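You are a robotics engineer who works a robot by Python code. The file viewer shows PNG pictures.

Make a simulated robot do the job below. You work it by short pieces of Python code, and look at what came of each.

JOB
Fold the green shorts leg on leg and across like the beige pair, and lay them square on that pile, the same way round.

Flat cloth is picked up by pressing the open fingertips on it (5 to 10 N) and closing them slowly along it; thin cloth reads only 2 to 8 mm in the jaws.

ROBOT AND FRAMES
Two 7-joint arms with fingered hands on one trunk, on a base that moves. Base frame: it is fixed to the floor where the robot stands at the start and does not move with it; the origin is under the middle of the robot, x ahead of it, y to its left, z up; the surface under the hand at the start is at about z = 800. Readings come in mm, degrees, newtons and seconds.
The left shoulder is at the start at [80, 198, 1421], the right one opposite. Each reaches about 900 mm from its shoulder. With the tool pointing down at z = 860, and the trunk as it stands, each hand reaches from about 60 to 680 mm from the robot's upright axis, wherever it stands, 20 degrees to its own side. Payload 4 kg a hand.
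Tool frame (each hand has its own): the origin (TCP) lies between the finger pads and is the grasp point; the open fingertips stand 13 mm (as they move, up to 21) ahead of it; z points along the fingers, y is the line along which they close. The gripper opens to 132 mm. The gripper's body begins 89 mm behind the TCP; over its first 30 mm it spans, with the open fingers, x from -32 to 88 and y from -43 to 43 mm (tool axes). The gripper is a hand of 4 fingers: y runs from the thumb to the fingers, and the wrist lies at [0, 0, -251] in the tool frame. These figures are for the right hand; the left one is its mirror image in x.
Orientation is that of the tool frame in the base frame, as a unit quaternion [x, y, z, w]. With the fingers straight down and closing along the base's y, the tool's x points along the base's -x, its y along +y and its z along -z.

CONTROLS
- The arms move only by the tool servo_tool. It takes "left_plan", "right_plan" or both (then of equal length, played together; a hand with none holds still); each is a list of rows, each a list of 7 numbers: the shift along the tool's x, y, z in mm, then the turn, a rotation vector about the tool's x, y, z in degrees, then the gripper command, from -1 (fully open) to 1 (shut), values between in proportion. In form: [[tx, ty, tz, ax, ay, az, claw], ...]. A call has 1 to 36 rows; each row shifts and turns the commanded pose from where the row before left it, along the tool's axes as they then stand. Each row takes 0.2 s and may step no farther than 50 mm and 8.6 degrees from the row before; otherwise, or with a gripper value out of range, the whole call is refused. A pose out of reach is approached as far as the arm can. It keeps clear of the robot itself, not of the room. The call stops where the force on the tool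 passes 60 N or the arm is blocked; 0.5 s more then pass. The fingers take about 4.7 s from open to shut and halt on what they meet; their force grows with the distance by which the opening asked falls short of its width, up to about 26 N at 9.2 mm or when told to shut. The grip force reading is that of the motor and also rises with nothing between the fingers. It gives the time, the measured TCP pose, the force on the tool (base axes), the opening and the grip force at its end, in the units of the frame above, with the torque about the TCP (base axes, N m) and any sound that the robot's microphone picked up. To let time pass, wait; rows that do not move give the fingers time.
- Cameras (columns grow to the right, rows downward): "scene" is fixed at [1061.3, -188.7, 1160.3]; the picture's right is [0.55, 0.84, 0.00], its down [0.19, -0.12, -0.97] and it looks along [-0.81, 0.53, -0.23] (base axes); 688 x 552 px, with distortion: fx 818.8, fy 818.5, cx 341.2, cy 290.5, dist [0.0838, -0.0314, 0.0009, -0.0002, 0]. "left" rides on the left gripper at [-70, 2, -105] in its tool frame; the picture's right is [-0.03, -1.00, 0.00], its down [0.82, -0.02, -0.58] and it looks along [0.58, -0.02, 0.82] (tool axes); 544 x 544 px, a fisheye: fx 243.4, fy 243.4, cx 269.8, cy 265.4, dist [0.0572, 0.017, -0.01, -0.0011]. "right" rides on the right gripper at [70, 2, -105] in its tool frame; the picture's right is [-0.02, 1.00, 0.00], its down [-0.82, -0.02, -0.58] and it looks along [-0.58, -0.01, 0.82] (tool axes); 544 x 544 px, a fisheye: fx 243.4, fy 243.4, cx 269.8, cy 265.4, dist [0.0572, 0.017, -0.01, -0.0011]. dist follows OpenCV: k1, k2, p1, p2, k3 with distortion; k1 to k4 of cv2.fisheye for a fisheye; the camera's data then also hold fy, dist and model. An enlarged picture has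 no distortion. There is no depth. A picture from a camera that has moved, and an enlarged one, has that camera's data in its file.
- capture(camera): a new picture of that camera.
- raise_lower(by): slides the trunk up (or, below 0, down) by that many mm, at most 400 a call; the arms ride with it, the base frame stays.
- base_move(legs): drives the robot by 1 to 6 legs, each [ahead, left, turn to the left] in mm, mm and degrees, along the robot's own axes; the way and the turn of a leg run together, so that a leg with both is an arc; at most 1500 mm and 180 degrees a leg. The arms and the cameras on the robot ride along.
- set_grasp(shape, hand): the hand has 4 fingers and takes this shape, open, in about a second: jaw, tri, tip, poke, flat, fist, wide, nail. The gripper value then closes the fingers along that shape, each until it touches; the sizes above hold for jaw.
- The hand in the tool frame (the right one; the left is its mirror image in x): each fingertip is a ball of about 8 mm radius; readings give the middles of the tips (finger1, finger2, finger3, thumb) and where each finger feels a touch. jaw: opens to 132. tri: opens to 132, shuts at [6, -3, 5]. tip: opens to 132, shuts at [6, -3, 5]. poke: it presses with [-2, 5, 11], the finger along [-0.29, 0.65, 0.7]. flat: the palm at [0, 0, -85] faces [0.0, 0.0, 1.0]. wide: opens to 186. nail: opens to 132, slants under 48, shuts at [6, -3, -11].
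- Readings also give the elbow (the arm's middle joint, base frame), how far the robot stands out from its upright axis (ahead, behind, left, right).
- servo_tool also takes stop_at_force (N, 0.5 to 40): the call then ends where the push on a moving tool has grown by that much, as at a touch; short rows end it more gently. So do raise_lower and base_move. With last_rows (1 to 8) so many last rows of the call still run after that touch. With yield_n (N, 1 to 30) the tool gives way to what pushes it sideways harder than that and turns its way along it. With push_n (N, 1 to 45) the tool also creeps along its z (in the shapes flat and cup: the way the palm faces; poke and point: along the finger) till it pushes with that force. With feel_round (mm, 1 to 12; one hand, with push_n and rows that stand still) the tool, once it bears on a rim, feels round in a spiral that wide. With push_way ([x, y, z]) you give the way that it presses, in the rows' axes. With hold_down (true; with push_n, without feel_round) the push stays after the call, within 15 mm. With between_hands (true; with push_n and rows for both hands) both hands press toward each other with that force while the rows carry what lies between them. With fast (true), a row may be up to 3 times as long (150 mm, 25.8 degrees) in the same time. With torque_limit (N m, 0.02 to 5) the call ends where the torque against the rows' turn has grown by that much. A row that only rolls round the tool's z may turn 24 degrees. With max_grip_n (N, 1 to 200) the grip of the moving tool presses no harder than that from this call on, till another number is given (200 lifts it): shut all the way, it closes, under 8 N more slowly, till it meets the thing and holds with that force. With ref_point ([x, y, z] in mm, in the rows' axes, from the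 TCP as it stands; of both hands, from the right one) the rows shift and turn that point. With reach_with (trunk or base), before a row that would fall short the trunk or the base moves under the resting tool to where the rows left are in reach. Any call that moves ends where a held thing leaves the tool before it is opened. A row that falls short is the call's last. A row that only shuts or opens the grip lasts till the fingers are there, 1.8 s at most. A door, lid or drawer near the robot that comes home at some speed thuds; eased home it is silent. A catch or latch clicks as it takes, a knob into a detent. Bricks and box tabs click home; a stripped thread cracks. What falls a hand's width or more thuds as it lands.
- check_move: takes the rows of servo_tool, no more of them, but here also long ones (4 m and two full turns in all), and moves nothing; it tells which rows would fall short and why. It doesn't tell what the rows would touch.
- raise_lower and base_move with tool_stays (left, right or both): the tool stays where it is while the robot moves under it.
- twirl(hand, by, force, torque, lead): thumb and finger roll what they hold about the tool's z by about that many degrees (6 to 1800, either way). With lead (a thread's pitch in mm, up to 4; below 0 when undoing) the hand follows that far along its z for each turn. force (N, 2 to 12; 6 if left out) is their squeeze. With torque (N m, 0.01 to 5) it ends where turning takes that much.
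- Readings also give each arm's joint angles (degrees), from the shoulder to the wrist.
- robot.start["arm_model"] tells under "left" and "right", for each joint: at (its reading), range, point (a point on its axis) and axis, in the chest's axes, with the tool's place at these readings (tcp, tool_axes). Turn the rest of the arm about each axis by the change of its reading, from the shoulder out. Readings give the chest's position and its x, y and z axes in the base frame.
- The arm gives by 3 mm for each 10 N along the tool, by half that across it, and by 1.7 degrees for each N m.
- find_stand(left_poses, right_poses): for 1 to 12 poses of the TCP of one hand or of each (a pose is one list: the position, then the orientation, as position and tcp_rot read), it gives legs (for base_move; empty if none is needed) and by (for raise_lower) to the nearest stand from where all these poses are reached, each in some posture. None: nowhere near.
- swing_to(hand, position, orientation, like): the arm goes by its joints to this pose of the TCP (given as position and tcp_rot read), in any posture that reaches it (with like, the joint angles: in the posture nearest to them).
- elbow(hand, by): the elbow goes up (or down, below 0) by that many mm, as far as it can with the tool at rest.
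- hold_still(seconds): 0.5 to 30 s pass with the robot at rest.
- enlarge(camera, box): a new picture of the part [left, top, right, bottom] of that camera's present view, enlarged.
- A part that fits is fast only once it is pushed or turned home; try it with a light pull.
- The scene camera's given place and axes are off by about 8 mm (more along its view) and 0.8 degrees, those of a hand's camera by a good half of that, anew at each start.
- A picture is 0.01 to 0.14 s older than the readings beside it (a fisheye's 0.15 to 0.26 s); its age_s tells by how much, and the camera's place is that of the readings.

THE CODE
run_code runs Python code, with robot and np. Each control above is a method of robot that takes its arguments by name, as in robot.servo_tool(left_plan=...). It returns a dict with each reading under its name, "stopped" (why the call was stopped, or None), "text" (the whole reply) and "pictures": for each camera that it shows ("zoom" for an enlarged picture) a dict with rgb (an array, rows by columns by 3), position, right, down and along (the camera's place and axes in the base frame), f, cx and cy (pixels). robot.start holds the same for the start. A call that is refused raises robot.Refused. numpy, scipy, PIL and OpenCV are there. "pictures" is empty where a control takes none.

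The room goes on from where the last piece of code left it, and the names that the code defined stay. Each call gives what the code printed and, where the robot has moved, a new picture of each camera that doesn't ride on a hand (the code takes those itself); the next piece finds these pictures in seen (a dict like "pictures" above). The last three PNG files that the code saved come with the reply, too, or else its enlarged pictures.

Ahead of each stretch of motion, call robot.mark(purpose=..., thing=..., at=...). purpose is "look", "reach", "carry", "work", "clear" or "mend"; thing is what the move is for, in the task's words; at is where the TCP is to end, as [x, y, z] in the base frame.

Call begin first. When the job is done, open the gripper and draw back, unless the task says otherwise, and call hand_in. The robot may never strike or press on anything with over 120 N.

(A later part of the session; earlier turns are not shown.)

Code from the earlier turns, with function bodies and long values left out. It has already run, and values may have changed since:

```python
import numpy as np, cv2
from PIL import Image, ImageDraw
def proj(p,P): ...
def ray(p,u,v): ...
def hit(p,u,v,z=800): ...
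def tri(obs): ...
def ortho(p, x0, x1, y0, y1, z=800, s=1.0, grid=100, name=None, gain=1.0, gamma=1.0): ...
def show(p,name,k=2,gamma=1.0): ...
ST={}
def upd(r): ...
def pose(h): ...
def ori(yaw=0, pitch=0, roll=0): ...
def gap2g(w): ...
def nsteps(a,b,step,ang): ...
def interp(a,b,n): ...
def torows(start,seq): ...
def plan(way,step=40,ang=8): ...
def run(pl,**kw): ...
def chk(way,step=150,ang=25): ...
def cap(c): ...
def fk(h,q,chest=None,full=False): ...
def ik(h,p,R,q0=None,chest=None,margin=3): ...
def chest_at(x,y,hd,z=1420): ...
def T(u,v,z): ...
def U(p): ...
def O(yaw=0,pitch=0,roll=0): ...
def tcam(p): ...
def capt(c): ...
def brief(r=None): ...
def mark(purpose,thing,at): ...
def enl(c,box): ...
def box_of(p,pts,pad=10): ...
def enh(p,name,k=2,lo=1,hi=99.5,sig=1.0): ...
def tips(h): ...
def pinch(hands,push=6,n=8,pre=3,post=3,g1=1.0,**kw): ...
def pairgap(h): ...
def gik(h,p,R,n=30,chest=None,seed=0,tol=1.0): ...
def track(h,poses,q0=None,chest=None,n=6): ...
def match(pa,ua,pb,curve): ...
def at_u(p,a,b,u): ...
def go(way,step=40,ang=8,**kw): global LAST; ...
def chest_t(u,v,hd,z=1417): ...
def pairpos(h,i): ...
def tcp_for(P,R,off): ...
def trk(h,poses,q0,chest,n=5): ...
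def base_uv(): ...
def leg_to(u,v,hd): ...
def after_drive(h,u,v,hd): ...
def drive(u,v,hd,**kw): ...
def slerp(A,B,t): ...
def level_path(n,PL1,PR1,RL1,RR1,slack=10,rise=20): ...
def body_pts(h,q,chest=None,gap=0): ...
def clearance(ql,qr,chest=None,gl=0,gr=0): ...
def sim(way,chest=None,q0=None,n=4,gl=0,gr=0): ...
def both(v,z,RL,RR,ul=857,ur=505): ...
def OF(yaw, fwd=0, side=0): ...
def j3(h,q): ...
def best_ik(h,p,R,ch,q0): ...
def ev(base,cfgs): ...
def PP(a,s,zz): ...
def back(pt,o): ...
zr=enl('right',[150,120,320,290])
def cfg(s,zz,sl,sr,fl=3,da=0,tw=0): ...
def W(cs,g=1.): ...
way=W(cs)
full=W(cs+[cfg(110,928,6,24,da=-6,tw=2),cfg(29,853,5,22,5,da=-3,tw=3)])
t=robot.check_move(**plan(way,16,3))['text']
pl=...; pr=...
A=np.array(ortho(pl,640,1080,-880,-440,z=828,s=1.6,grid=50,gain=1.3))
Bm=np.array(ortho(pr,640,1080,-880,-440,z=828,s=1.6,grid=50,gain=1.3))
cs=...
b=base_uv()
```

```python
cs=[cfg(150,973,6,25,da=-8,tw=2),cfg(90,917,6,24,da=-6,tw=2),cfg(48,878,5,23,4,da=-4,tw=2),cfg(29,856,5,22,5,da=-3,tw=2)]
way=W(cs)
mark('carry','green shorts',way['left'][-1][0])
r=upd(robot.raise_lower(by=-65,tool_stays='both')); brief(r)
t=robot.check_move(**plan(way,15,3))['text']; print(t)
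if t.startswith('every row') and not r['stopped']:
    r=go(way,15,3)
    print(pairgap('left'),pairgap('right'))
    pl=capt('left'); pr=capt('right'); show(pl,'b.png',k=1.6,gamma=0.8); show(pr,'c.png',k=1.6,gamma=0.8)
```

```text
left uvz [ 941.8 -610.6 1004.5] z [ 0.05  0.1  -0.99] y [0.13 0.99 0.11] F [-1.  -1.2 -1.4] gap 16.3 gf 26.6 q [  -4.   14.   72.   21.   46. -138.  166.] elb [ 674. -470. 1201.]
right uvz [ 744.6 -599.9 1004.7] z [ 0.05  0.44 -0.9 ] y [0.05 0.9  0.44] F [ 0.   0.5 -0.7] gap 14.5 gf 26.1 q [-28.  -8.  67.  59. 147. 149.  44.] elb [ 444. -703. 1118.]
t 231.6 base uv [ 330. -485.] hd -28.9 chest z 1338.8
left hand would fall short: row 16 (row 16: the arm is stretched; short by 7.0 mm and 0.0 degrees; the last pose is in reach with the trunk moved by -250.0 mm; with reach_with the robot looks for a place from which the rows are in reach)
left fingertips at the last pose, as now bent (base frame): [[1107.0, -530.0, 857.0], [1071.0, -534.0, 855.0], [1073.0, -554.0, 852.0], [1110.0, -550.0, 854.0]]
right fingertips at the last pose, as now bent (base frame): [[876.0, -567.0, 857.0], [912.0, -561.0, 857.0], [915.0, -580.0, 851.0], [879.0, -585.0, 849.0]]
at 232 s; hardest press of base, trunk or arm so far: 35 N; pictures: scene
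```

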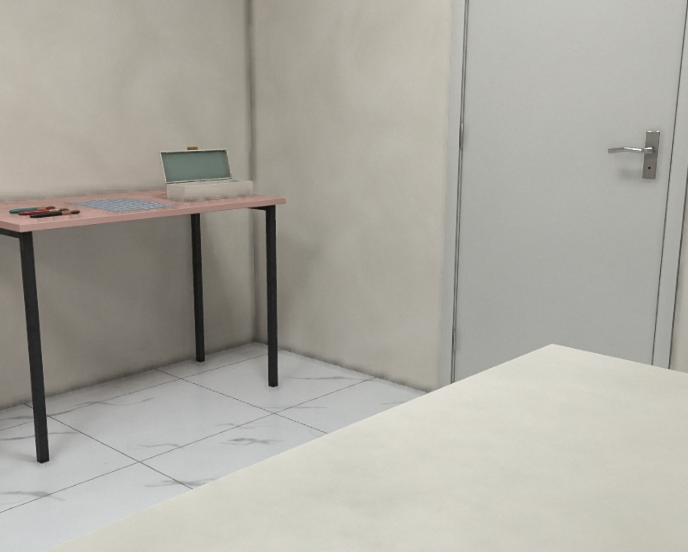

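```python
print(r['text'])
for sl,fl in ((5,5),(3,6),(2,7),(0,7),(0,9)):
    cs=[cfg(150,973,6,25,da=-8,tw=2),cfg(90,917,5,24,4,da=-6,tw=2),cfg(48,878,(sl+4)/2,23,(fl+4)/2,da=-4,tw=2),cfg(29,856,sl,22,fl,da=-3,tw=2)]
    print(sl,fl,robot.check_move(**plan(W(cs),15,3))['text'].splitlines()[0])
```

```text
time_s: 231.6
left_position: [1057.0, -377.6, 1004.5]
left_tcp_rot: [-0.049, 0.997, 0.056, 0.014]
left_wrist_force: [-0.7, -1.4, -1.4]
left_torque: [0.44, 0.22, 0.16]
left_finger_gap: 16.3
left_grasp_force: 26.6
left_shape: jaw
left_fingertips: [[-18.5, 9.9, 1.5], [17.4, 9.0, 0.4], [17.7, -10.7, 1.9], [-18.9, -11.4, 3.2]]
left_joint angles: [-4.3, 14.2, 72.0, 20.9, 45.5, -137.8, 165.8]
left_elbow: [764.0, -302.0, 1201.0]
right_position: [862.6, -412.5, 1004.7]
right_tcp_rot: [-0.084, 0.971, 0.225, -0.009]
right_wrist_force: [-0.1, 0.5, -0.7]
right_torque: [-0.22, 0.02, -0.02]
right_finger_gap: 14.5
right_grasp_force: 26.1
right_shape: jaw
right_fingertips: [[17.9, 9.7, 2.0], [-18.3, 10.1, 2.9], [-17.1, -9.8, 2.8], [20.0, -10.5, 3.0]]
right_joint angles: [-27.8, -8.3, 67.4, 59.4, 147.2, 149.2, 43.7]
right_elbow: [594.0, -582.0, 1118.0]
right hand out of reach, approached as far as the arm can: row 1
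trunk travel left (down, up): [-748.0, 92.0]
robot x, y, heading: [433.0, -395.7, -15.6]
stands out: [680.0, 280.0, 280.0, 290.0]
chest position: [438.6, -399.5, 1338.8]
chest axes: [[0.963, -0.2694, -0.0027], [0.2694, 0.963, -0.0005], [0.0028, -0.0002, 1.0]]
hardest press of base, trunk or arm so far: 35 N
stops so far: 1
5 5 left hand would fall short: row 16 (row 16: the arm is stretched; short by 6.0 mm and 0.0 degrees; the last pose is in reach with the trunk moved by -250.0 mm; with reach_with the robot looks for a place from which the rows are in reach)
3 6 every row is in reach
2 7 every row is in reach
0 7 every row is in reach
0 9 every row is in reach
at 232 s; hardest press of base, trunk or arm so far: 35 N; pictures: scene
```

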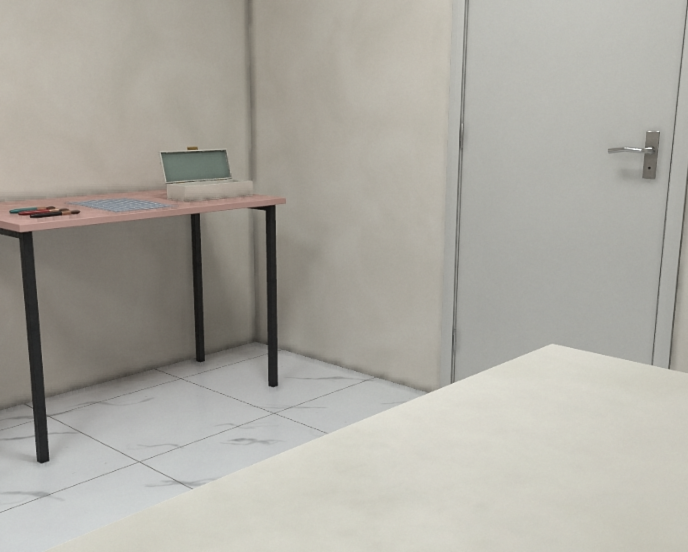

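```python
sl,fl=2,7
cs=[cfg(150,973,6,25,da=-8,tw=2),cfg(90,917,5,24,4,da=-6,tw=2),cfg(48,878,(sl+4)/2,23,(fl+4)/2,da=-4,tw=2),cfg(29,856,sl,22,fl,da=-3,tw=2)]
way=W(cs)
mark('carry','green shorts',way['left'][-1][0])
r=go(way,15,3)
print(np.round(cs[-1][0]),np.round(cs[-1][2]),pairgap('left'),pairgap('right'))
pl=capt('left'); pr=capt('right'); show(pl,'b.png',k=1.6,gamma=0.8); show(pr,'c.png',k=1.6,gamma=0.8)
```

```text
left uvz [ 935.8 -778.2  856.8] z [ 0.12  0.03 -0.99] y [0.13 0.99 0.04] F [0.4 0.8 0.3] gap 16.2 gf 26.2 q [-18.  49.  16.  16.  21. -92. 158.] elb [ 699. -569. 1191.]
right uvz [ 739.9 -765.2  855.9] z [ 0.05  0.38 -0.92] y [0.04 0.92 0.38] F [-0.9  1.2  2.3] gap 14.3 gf 26.0 q [ -8.  -2.  48.  52. 156. 129.  30.] elb [ 437. -750. 1081.]
t 236.1 base uv [ 330. -485.] hd -28.9 chest z 1338.9
[ 936. -778.  856.] [ 739. -766.  856.] [21.3 20.2] [20.2 19.9]
at 236 s; hardest press of base, trunk or arm so far: 35 N; pictures: scene, b.png, c.png
```

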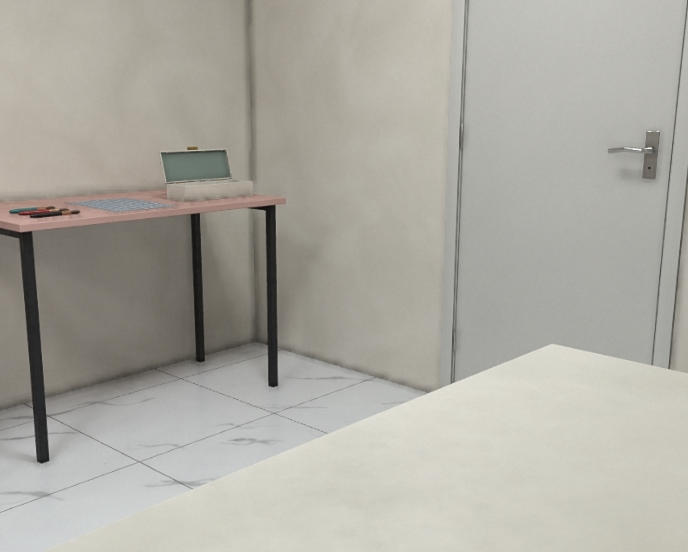

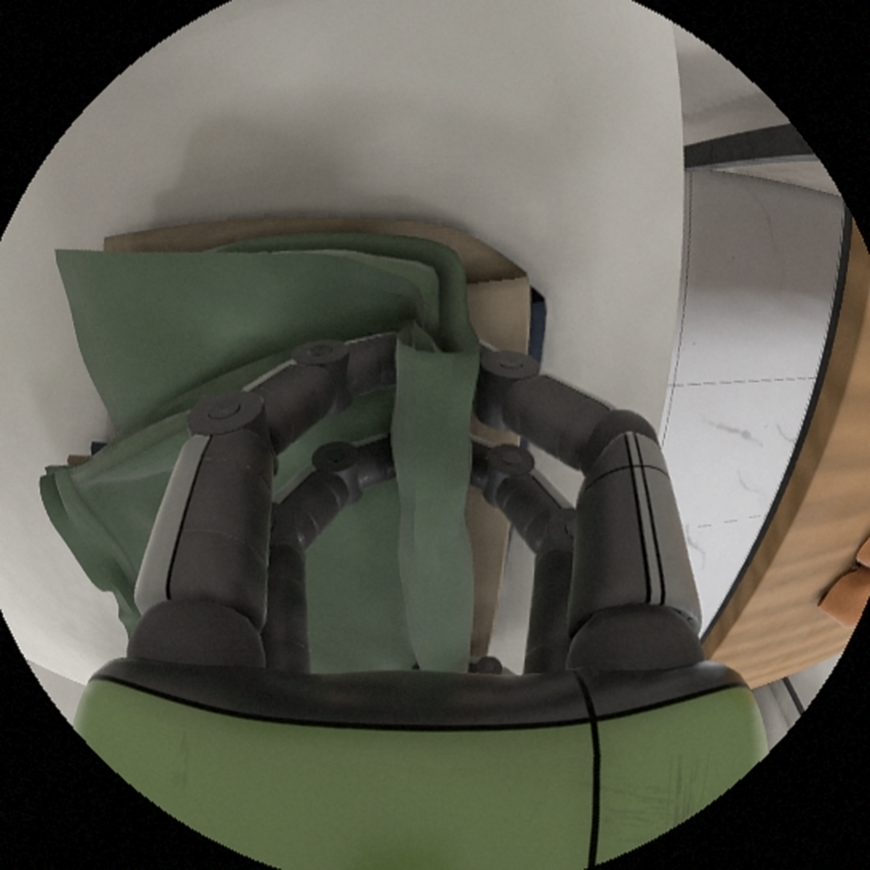

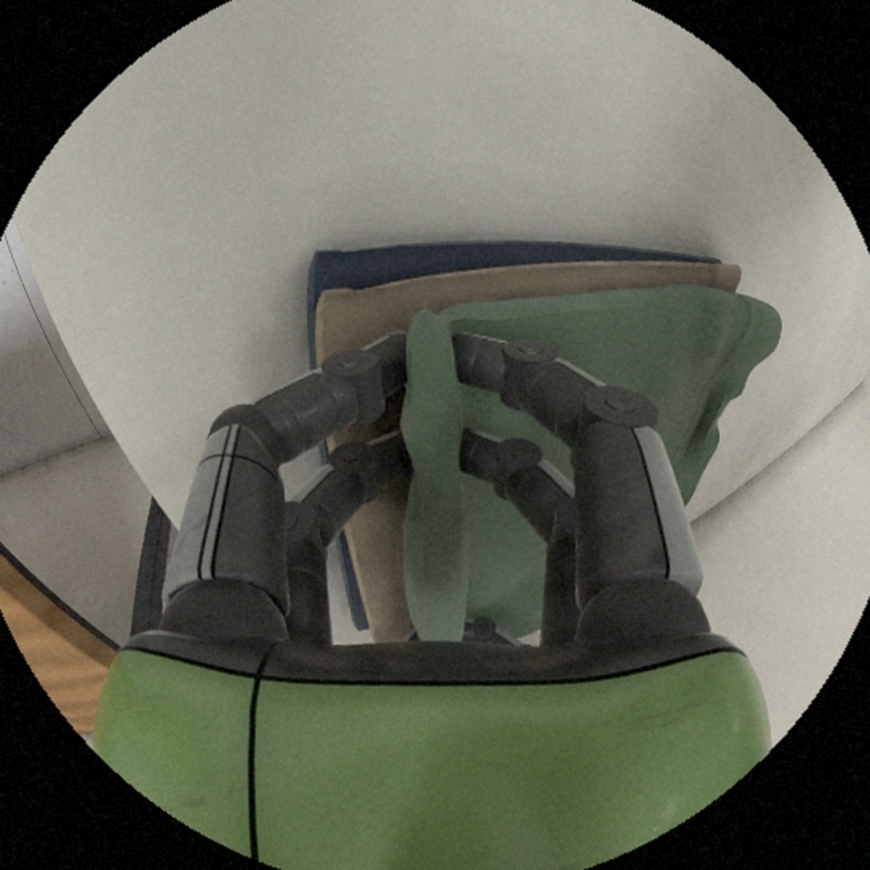

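```python
L23,R23=pl,pr
zl=enl('left',[10,120,200,420]); zr=enl('right',[380,140,510,330])
enh(zl,'b.png',k=1.6,sig=1.2); enh(zr,'c.png',k=1.6,sig=1.2)
A=np.array(ortho(pl,640,1080,-880,-440,z=826,s=1.6,grid=50,gain=1.3)); Bm=np.array(ortho(pr,640,1080,-880,-440,z=826,s=1.6,grid=50,gain=1.3))
Image.fromarray(np.hstack([A,Bm])).save('a.png')
for nm,(a,b) in dict(hem=(56,250),waistfar=(42,478),waistfar2=(48,466),beigewaist=(68,457),beigehem=(105,238),beigefold=(528,277)).items():
    print(nm,[np.round(hit(pl,a/1.6,b/1.6,zz)) for zz in (826,835,845)])
for nm,(a,b) in dict(waistnear=(781,322),edge=(700,286),edge2=(560,296),beigewaist=(740,266),beigefold=(322,292)).items():
    print(nm,[np.round(hit(pr,a/1.6,b/1.6,zz)) for zz in (826,835,845)])
```

```text
hem [array([1024., -606.,  826.]), array([1022., -618.,  835.]), array([1020., -631.,  845.])]
waistfar [array([ 896., -496.,  826.]), array([ 902., -514.,  835.]), array([ 909., -535.,  845.])]
waistfar2 [array([ 906., -514.,  826.]), array([ 911., -531.,  835.]), array([ 917., -550.,  845.])]
beigewaist [array([ 912., -544.,  826.]), array([ 917., -560.,  835.]), array([ 922., -577.,  845.])]
beigehem [array([1019., -642.,  826.]), array([1017., -652.,  835.]), array([1015., -662.,  845.])]
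beigefold [array([ 972., -815.,  826.]), array([ 973., -813.,  835.]), array([ 975., -812.,  845.])]
waistnear [array([ 776., -422.,  826.]), array([ 768., -449.,  835.]), array([ 759., -479.,  845.])]
edge [array([ 729., -583.,  826.]), array([ 724., -599.,  835.]), array([ 719., -616.,  845.])]
edge2 [array([ 721., -693.,  826.]), array([ 717., -701.,  835.]), array([ 713., -709.,  845.])]
beigewaist [array([ 719., -537.,  826.]), array([ 715., -556.,  835.]), array([ 711., -577.,  845.])]
beigefold [array([ 701., -789.,  826.]), array([ 699., -790.,  835.]), array([ 696., -790.,  845.])]
at 236 s; hardest press of base, trunk or arm so far: 35 N; pictures: b.png, c.png, a.png
```

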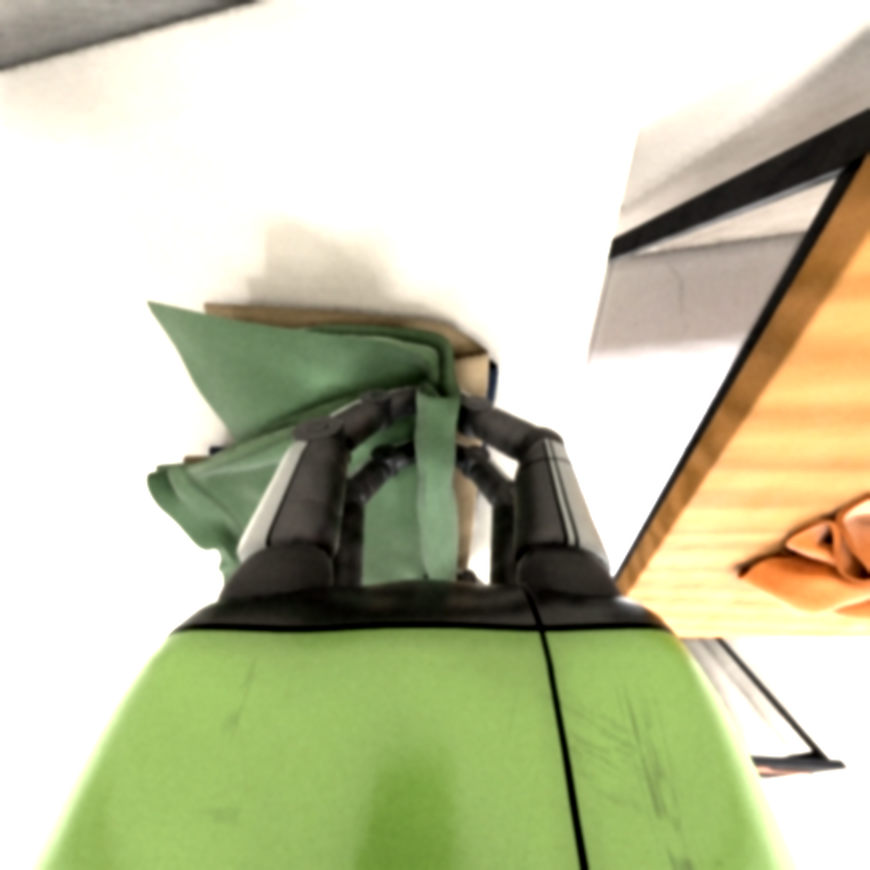

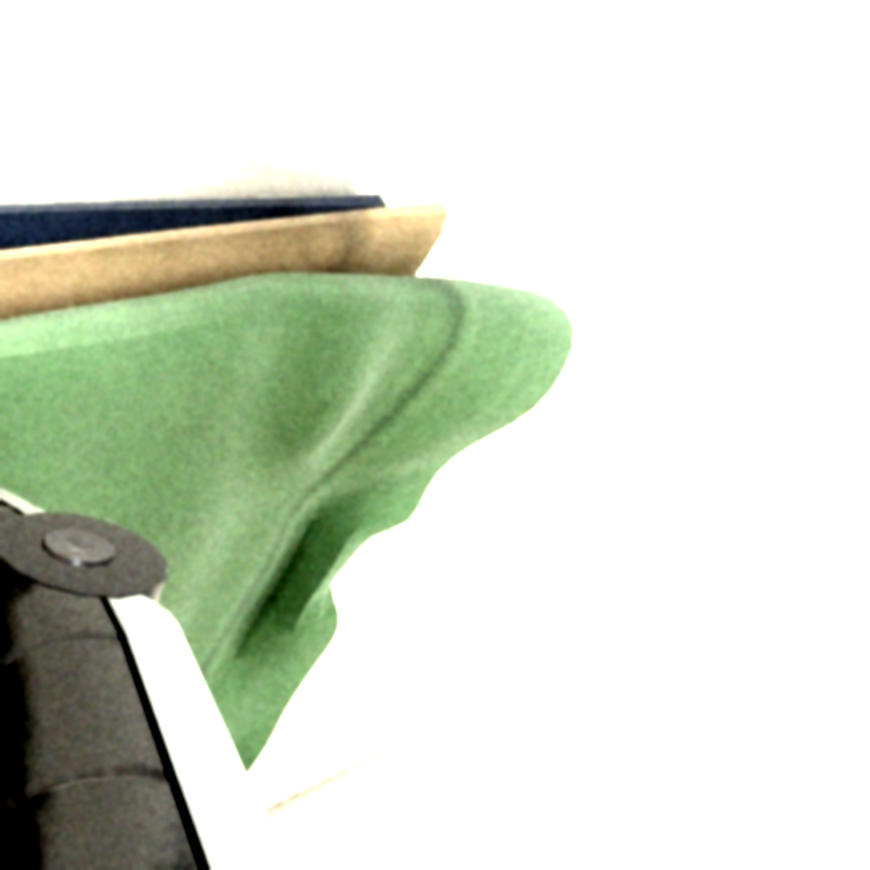

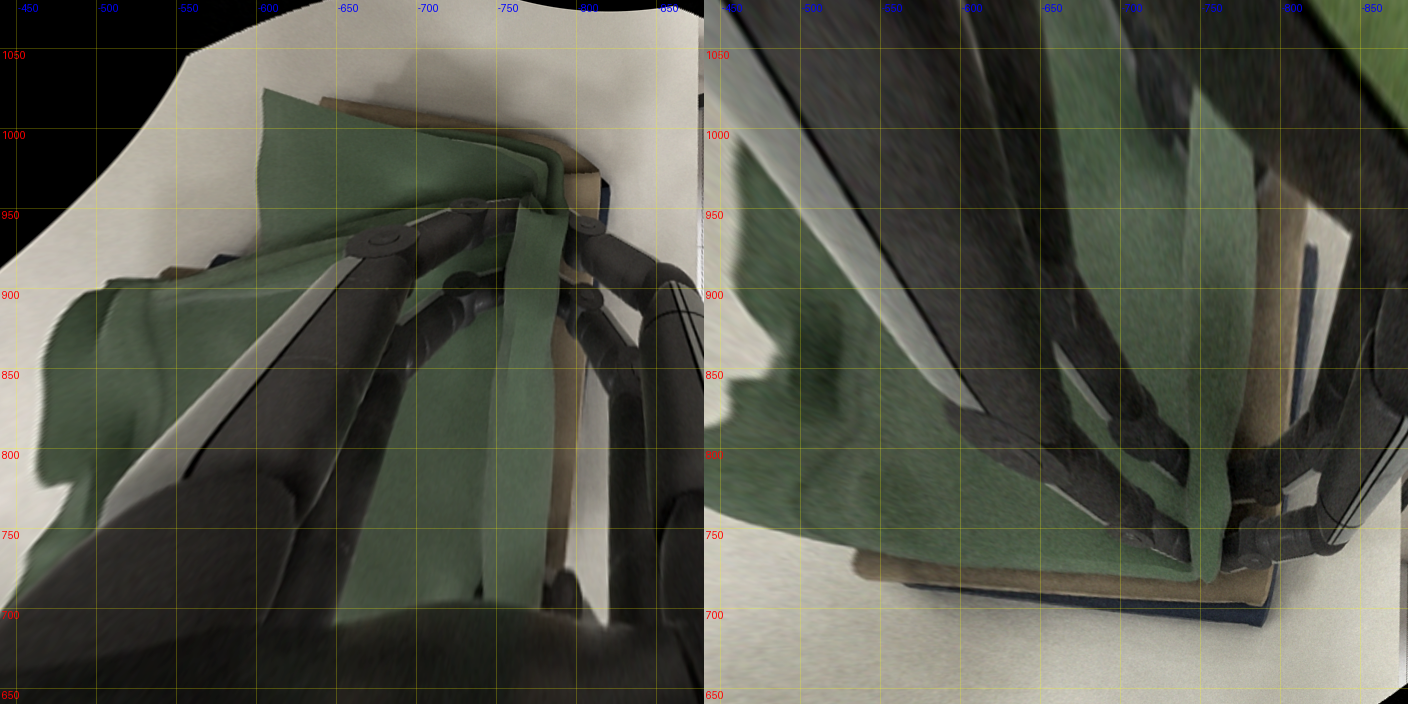

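```python
def cw(c,g): return (T(*c[0]),OF(*c[1]),g),(T(*c[2]),OF(*c[3]),g)
seq=[cw(cfg(28,860,2,22,7,da=-3,tw=2),gap2g(60)),cw(cfg(22,880,1,22,8,da=-3,tw=2),gap2g(85)),cw(cfg(22,905,0,22,8,da=-3,tw=2),gap2g(85)),cw(cfg(35,950,0,20,8,da=-3,tw=2),gap2g(85))]
way={'left':[s[0] for s in seq],'right':[s[1] for s in seq]}
st=[1.5,3.5,9,16]
P=plan(way,st,3); print(len(P['left_plan']))
t=robot.check_move(**P)['text']; print(t.splitlines()[0])
if t.startswith('every row'):
    mark('clear','green shorts',way['left'][-1][0])
    r=run(P); brief(r)
    pl=capt('left'); pr=capt('right'); show(pl,'b.png',k=1.6,gamma=0.8); show(pr,'c.png',k=1.6,gamma=0.8)
```

```text
15
every row is in reach
left uvz [ 935.6 -772.1  949.5] z [ 0.14  0.01 -0.99] y [0.13 0.99 0.03] F [ 1.4 -0.7 -0.4] gap 83.1 gf 0.0 q [ -17.   37.   40.   19.   30. -111.  164.] elb [ 686. -551. 1203.]
right uvz [ 739.4 -758.8  950.2] z [ 0.05  0.34 -0.94] y [0.06 0.94 0.34] F [-1.   2.6 -0.1] gap 84.0 gf 0.1 q [-10.  -6.  65.  52. 141. 148.  23.] elb [ 441. -746. 1114.]
t 239.6 base uv [ 330. -485.] hd -28.9 chest z 1338.2
at 240 s; hardest press of base, trunk or arm so far: 35 N; pictures: scene, b.png, c.png
```

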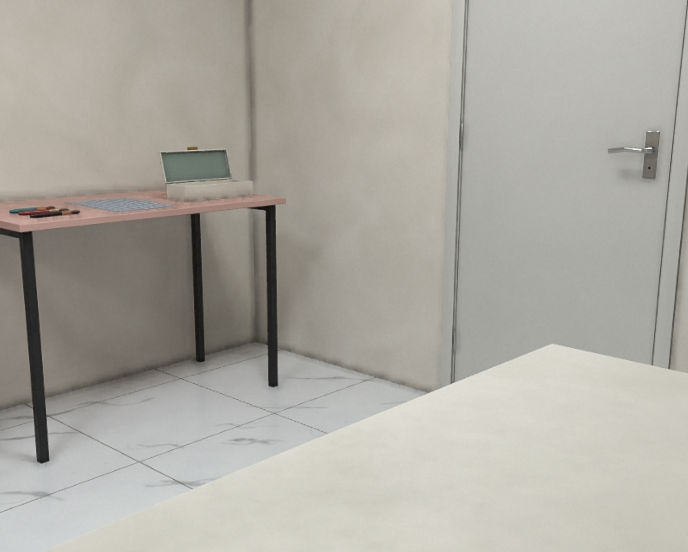

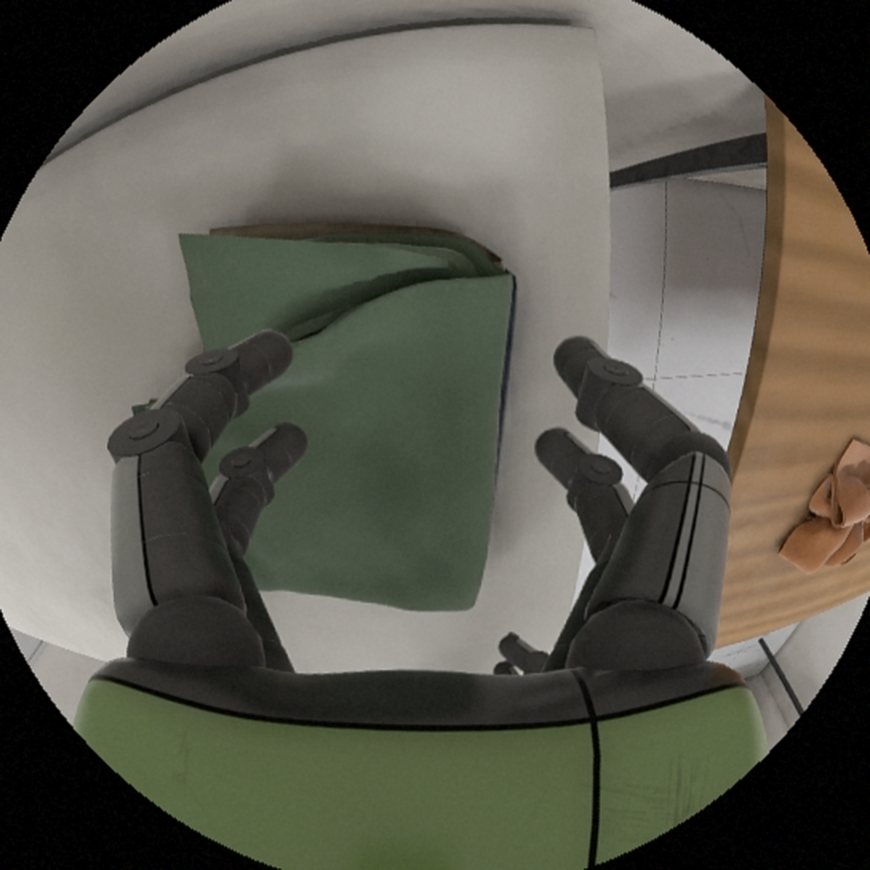

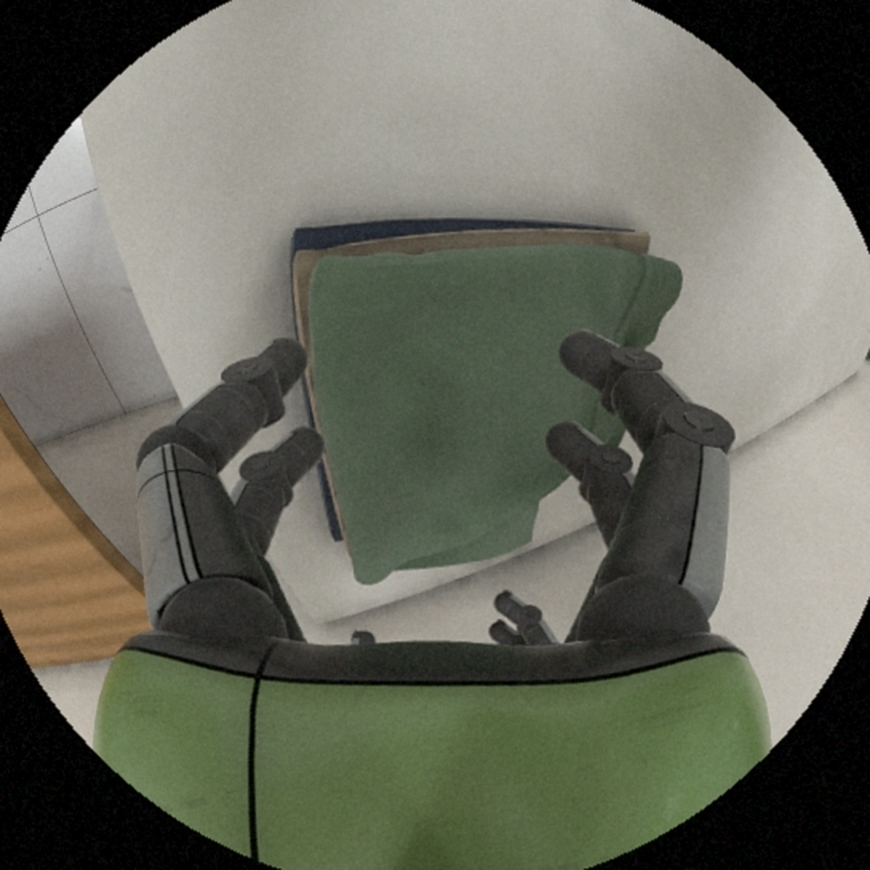

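```python
L24,R24=pl,pr
way={'left':[(T(890,-700,1010),OF(-14,12,-3),-1.),(T(790,-590,1090),OF(-25,20,-8),-1.)],
     'right':[(T(690,-790,1005),OF(-10,5,15),-1.),(T(610,-830,1070),OF(-20,8,10),-1.)]}
q=sim(way,gl=130,gr=130); print(j3('left',q['left']),j3('right',q['right']))
print(robot.check_move(**plan(way,30,5))['text'])
A=np.array(ortho(pl,640,1080,-880,-440,z=838,s=1.6,grid=50,gain=1.3)); Bm=np.array(ortho(pr,640,1080,-880,-440,z=838,s=1.6,grid=50,gain=1.3))
Image.fromarray(np.hstack([A,Bm])).save('a.png')
print('fold far',tri([(pl,511/1.6,277/1.6),(pr,365/1.6,583/1.6)]),'fold near',tri([(pl,472/1.6,606/1.6),(pr,316/1.6,262/1.6)]),'hem',tri([(pl,179/1.6,235/1.6),(pr,531/1.6,541/1.6)]))
```

```text
0 {'left': ([-15, 3, 75, 36, 40, -128, 164], (0, 0)), 'right': ([-6, -22, 86, 53, 126, 161, 13], (0, 0))} clear (20, 24, 24)
1 {'left': ([-15, -40, 92, 83, 55, -152, 166], (0, 0)), 'right': ([4, -47, 92, 83, 124, 161, 14], (20.1, 8.6))} clear (63, 24, 24)
(array([ -26.,  225., -128.]), array([ 124.,  185., -203.])) (array([ -44., -190., -115.]), array([ 100., -200., -208.]))
right hand would fall short: row 7, 8, 9, 10 (row 7: joint 3, 6 at its end (1 is at the shoulder); short by 18.0 mm and 2.0 degrees; no clear posture reaches the last pose from here; it does with the base -100.0 mm ahead and 0.0 to the left; it does with the tool turned by [-1.0, -15.0, -3.0] degrees about the base axes; with reach_with the robot looks for a place from which the rows are in reach)
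left fingertips at the last pose, as now bent (base frame): [[934.0, -346.0, 1092.0], [902.0, -337.0, 1078.0], [879.0, -436.0, 1077.0], [913.0, -444.0, 1091.0]]
right fingertips at the last pose, as now bent (base frame): [[773.0, -615.0, 1073.0], [808.0, -620.0, 1077.0], [799.0, -717.0, 1057.0], [762.0, -713.0, 1053.0]]
fold far (array([ 965.60051196, -810.83422725,  861.10222753]), [1.7, 1.7]) fold near (array([ 704.68843301, -779.48800763,  854.85663607]), [0.7, 0.7]) hem (array([1017.72101302, -632.21972432,  851.40264694]), [1.7, 1.7])
at 240 s; hardest press of base, trunk or arm so far: 35 N; pictures: scene, a.png
```

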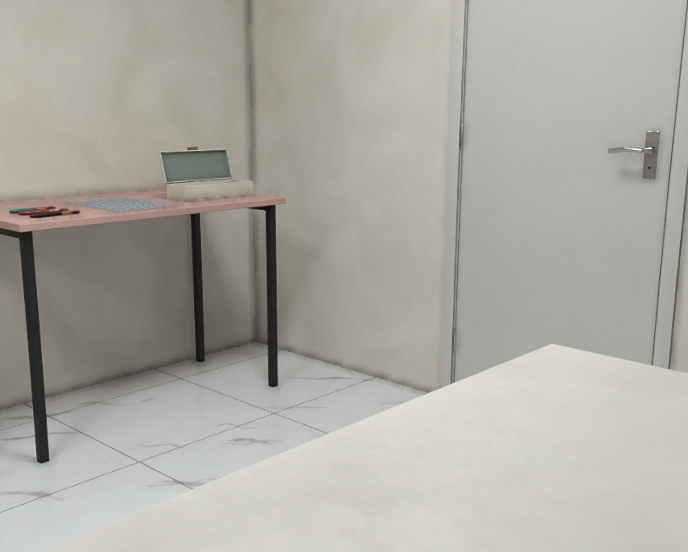

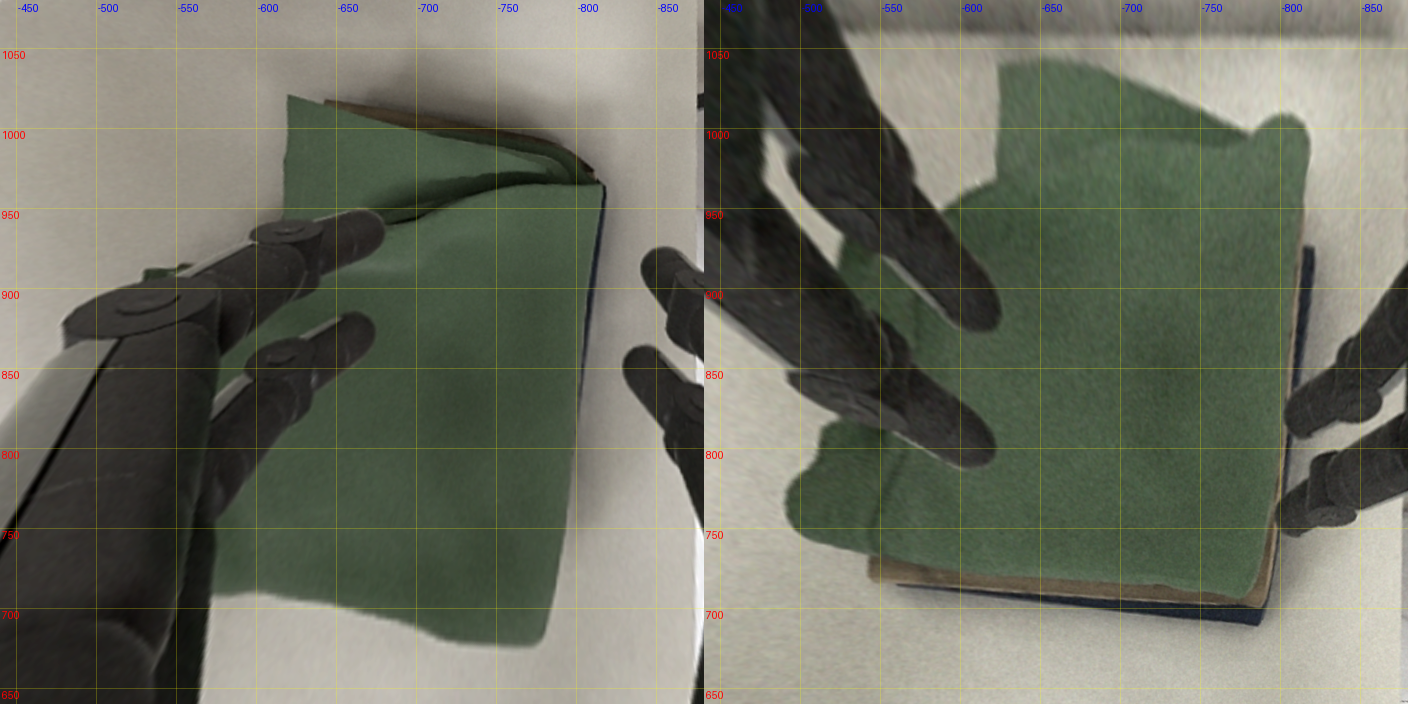

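```python
way={'left':[(T(885,-700,1010),OF(-14,14,-3),-1.),(T(815,-610,1085),OF(-25,22,-8),-1.)],
     'right':[(T(705,-780,1000),OF(-10,14,15),-1.),(T(660,-800,1050),OF(-20,26,8),-1.)]}
q=sim(way,gl=130,gr=130); print(j3('left',q['left']),j3('right',q['right']))
t=robot.check_move(**plan(way,25,5))['text']; print(t)
ok=t.startswith('every row') and j3('right',q['right'])[0][0]>-20 and clearance(q['left'],q['right'],None,130,130)[0]>10
print(ok)
if ok:
    mark('clear','green shorts',way['left'][-1][0])
    r=go(way,25,5)
    pl=capt('left'); pr=capt('right'); show(pl,'b.png',k=1.6,gamma=0.8); show(pr,'c.png',k=1.6,gamma=0.8)
```

```text
0 {'left': ([-16, 3, 66, 49, 42, -134, 168], (0, 0)), 'right': ([-6, -20, 69, 74, 136, 153, 21], (0, 0))} clear (15, 24, 24)
1 {'left': ([-15, -29, 83, 82, 53, -152, 165], (0, 0)), 'right': ([0, -36, 73, 96, 141, 148, 31], (0, 0))} clear (40, 24, 24)
(array([  -0.,  218., -147.]), array([ 152.,  177., -216.])) (array([ -20., -198., -136.]), array([ 110., -198., -248.]))
every row is in reach
left fingertips at the last pose, as now bent (base frame): [[963.0, -360.0, 1089.0], [932.0, -351.0, 1074.0], [908.0, -450.0, 1071.0], [941.0, -458.0, 1085.0]]
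right fingertips at the last pose, as now bent (base frame): [[814.0, -575.0, 1051.0], [847.0, -580.0, 1066.0], [844.0, -676.0, 1039.0], [811.0, -671.0, 1025.0]]
False
at 240 s; hardest press of base, trunk or arm so far: 35 N; pictures: scene
```

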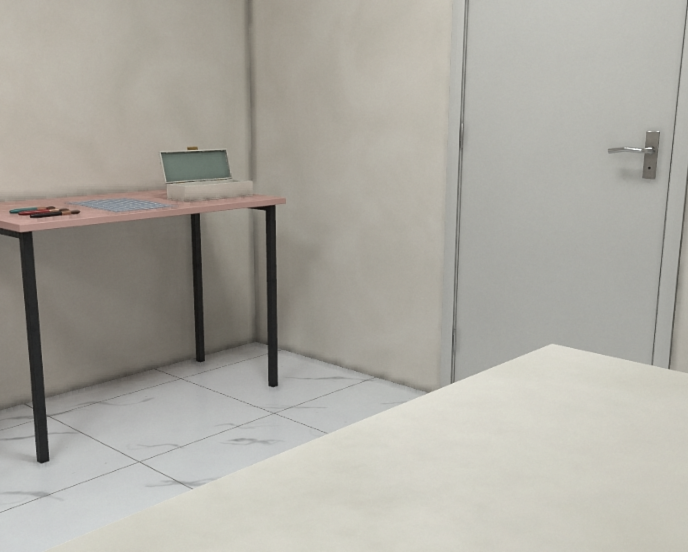

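```python
way={'left':[(T(890,-700,1010),OF(-14,13,-3),-1.),(T(820,-610,1085),OF(-25,22,-8),-1.)],
     'right':[(T(720,-790,1000),OF(-10,13,15),-1.),(T(700,-825,1055),OF(-20,23,8),-1.)]}
q=sim(way,gl=130,gr=130); print(j3('left',q['left']),j3('right',q['right']))
t=robot.check_move(**plan(way,25,5))['text']; print(t.splitlines()[0])
ok=t.startswith('every row') and j3('right',q['right'])[0][0]>-10 and clearance(q['left'],q['right'],None,130,130)[0]>10
print(ok)
if ok:
    mark('clear','green shorts',way['left'][-1][0])
    r=go(way,25,5)
    pl=capt('left'); pr=capt('right'); show(pl,'b.png',k=1.6,gamma=0.8); show(pr,'c.png',k=1.6,gamma=0.8)
```

```text
0 {'left': ([-16, 3, 70, 43, 41, -131, 166], (0, 0)), 'right': ([-6, -15, 69, 69, 137, 153, 21], (0, 0))} clear (9, 24, 24)
1 {'left': ([-15, -28, 83, 81, 52, -151, 164], (0, 0)), 'right': ([-1, -22, 72, 83, 135, 153, 27], (0, 0))} clear (25, 24, 24)
(array([   2.,  217., -148.]), array([ 155.,  176., -215.])) (array([  16., -199., -156.]), array([ 168., -197., -236.]))
every row is in reach
True
left uvz [ 820.9 -608.8 1084.6] z [ 0.37 -0.14 -0.92] y [0.45 0.89 0.04] F [ 0.8 -0.7 -0.1] gap 131.9 gf 0.1 q [ -15.  -37.   95.   72.   44. -139.  155.] elb [ 541. -396. 1145.]
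right uvz [ 700.4 -825.  1055.4] z [ 0.38  0.14 -0.91] y [0.26 0.93 0.25] F [0.5 1.8 0.7] gap 131.9 gf 0.0 q [ -1. -26.  79.  78. 138. 148.  30.] elb [ 378. -739. 1113.]
t 242.4 base uv [ 330. -485.] hd -28.9 chest z 1336.6
at 242 s; hardest press of base, trunk or arm so far: 35 N; pictures: scene, b.png, c.png
```

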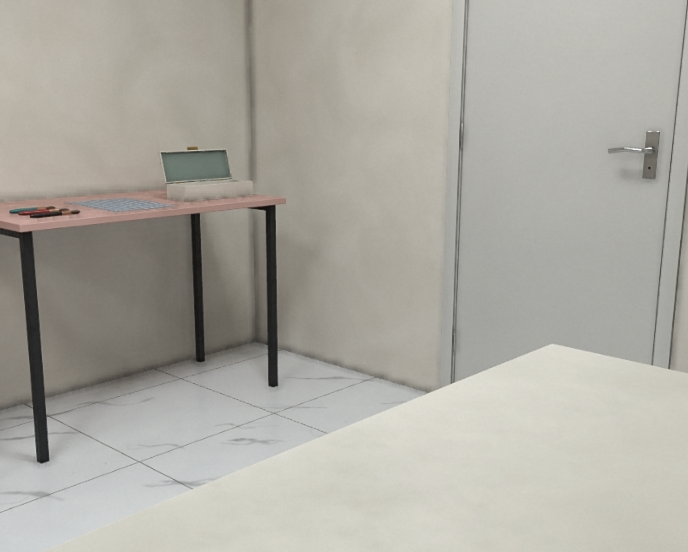

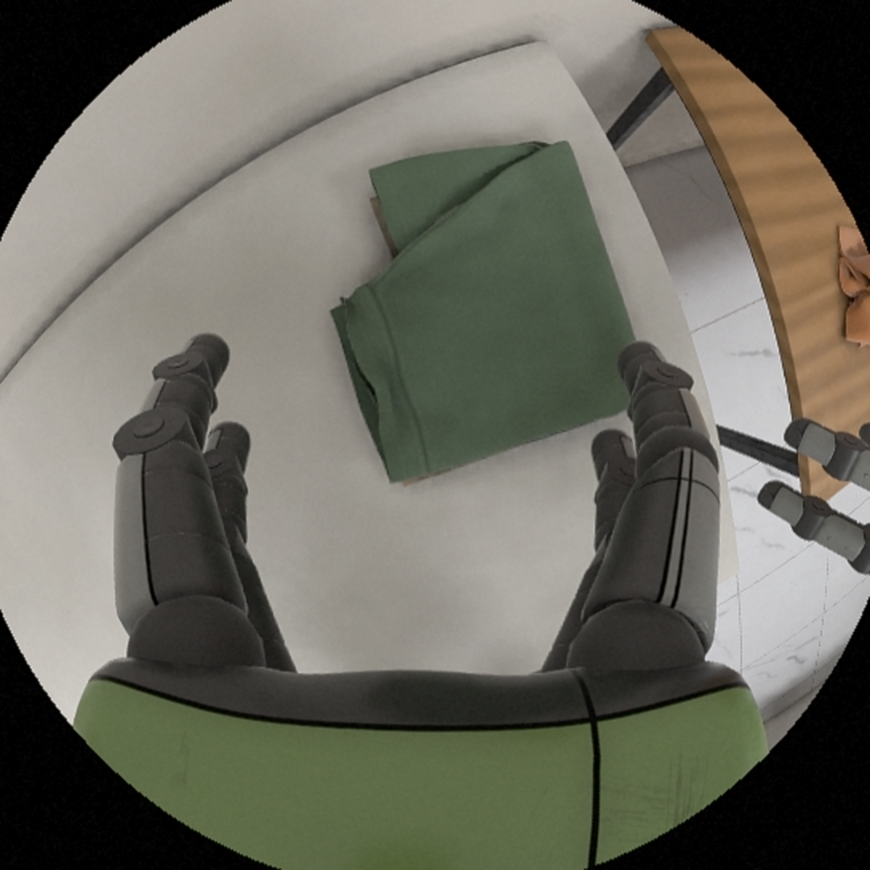

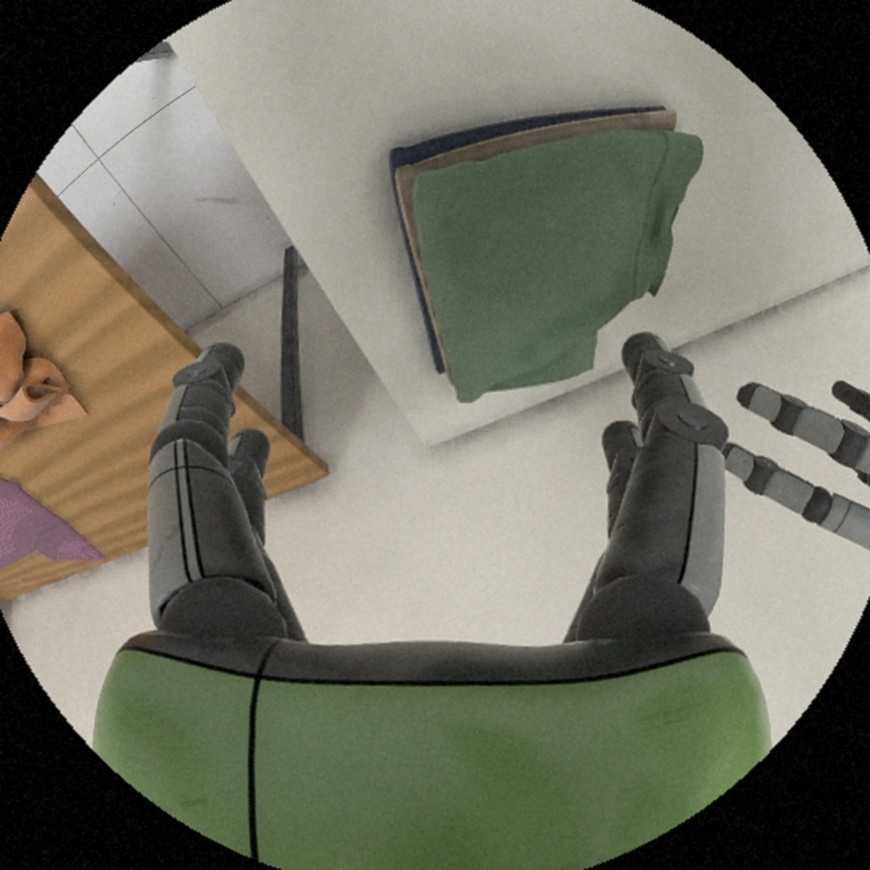

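```python
L25,R25=pl,pr
zl=enl('left',[185,70,425,320]); zr=enl('right',[230,50,455,265])
I=ortho(zl,640,1080,-880,-440,z=848,s=2,grid=50,gain=1.25); D=ImageDraw.Draw(I)
bo=[(724,-525),(913,-540),(930,-610),(1003,-615),(1019,-630),(971,-812),(703,-789),(724,-525)]
D.line([((-440-v)*2,(1080-u)*2) for u,v in bo],fill=(255,0,0),width=1); I.save('a.png')
enh(zl,'b.png',k=1.7,sig=1.0); enh(zr,'c.png',k=1.7,sig=1.0)
k=1.6
for nm,a,b in (('fold far',(568,142),(464,401)),('hem',(370,170),(593,370)),('waist far',(332,309),(654,295)),('waist near',(390,480),(700,142)),('beige waist near',(404,486),(675,112))):
    X,e=tri([(pl,a[0]/k,a[1]/k),(pr,b[0]/k,b[1]/k)]); print(nm,np.round(X),e)
print('beige fold near',np.round(hit(pr,397/k,168/k,826)))
```

```text
fold far [ 968. -811.  858.] [1.8, 1.8]
hem [1022. -633.  849.] [4.4, 4.4]
waist far [ 918. -550.  852.] [9.5, 9.5]
waist near [ 745. -521.  851.] [3.0, 3.0]
beige waist near [ 725. -523.  819.] [4.2, 4.2]
beige fold near [ 706. -792.  826.]
at 242 s; hardest press of base, trunk or arm so far: 35 N; pictures: a.png, b.png, c.png
```

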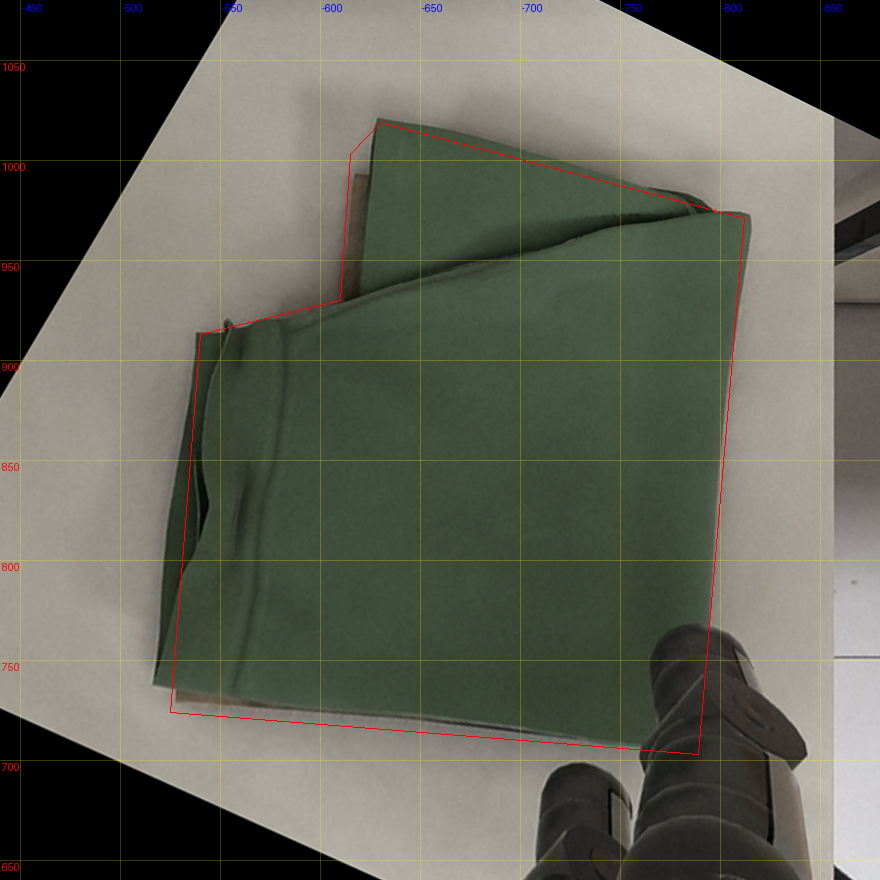

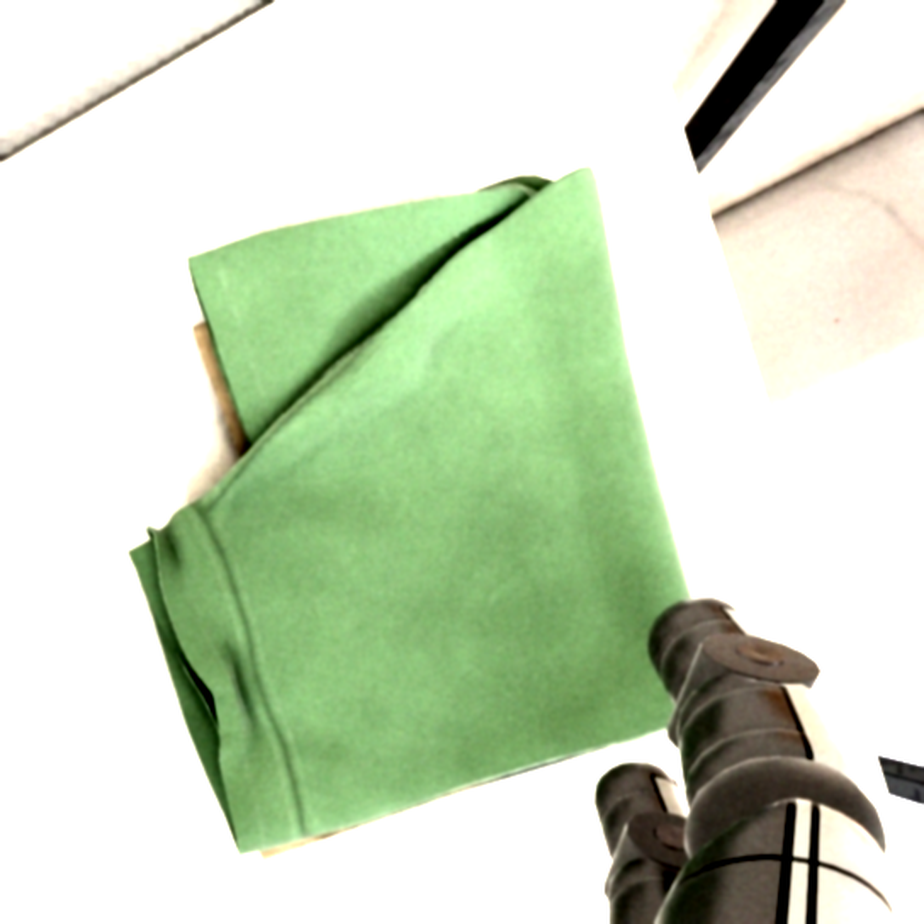

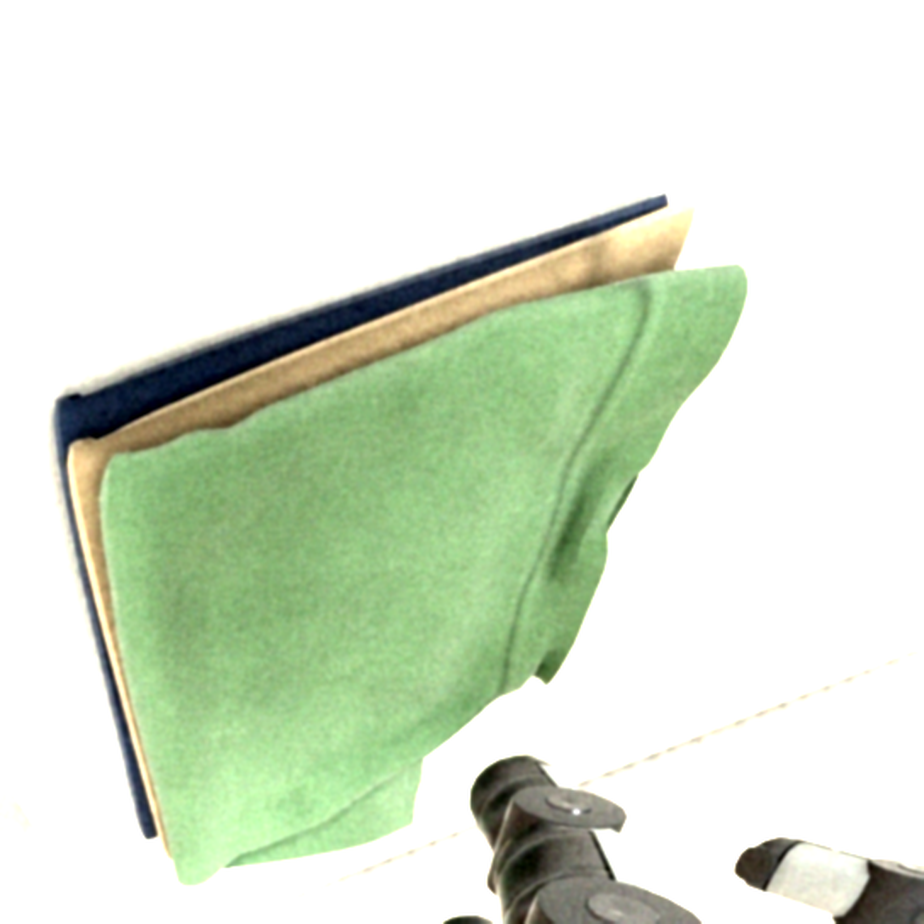

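Request:
hand_in()

```text
Handed in.
```

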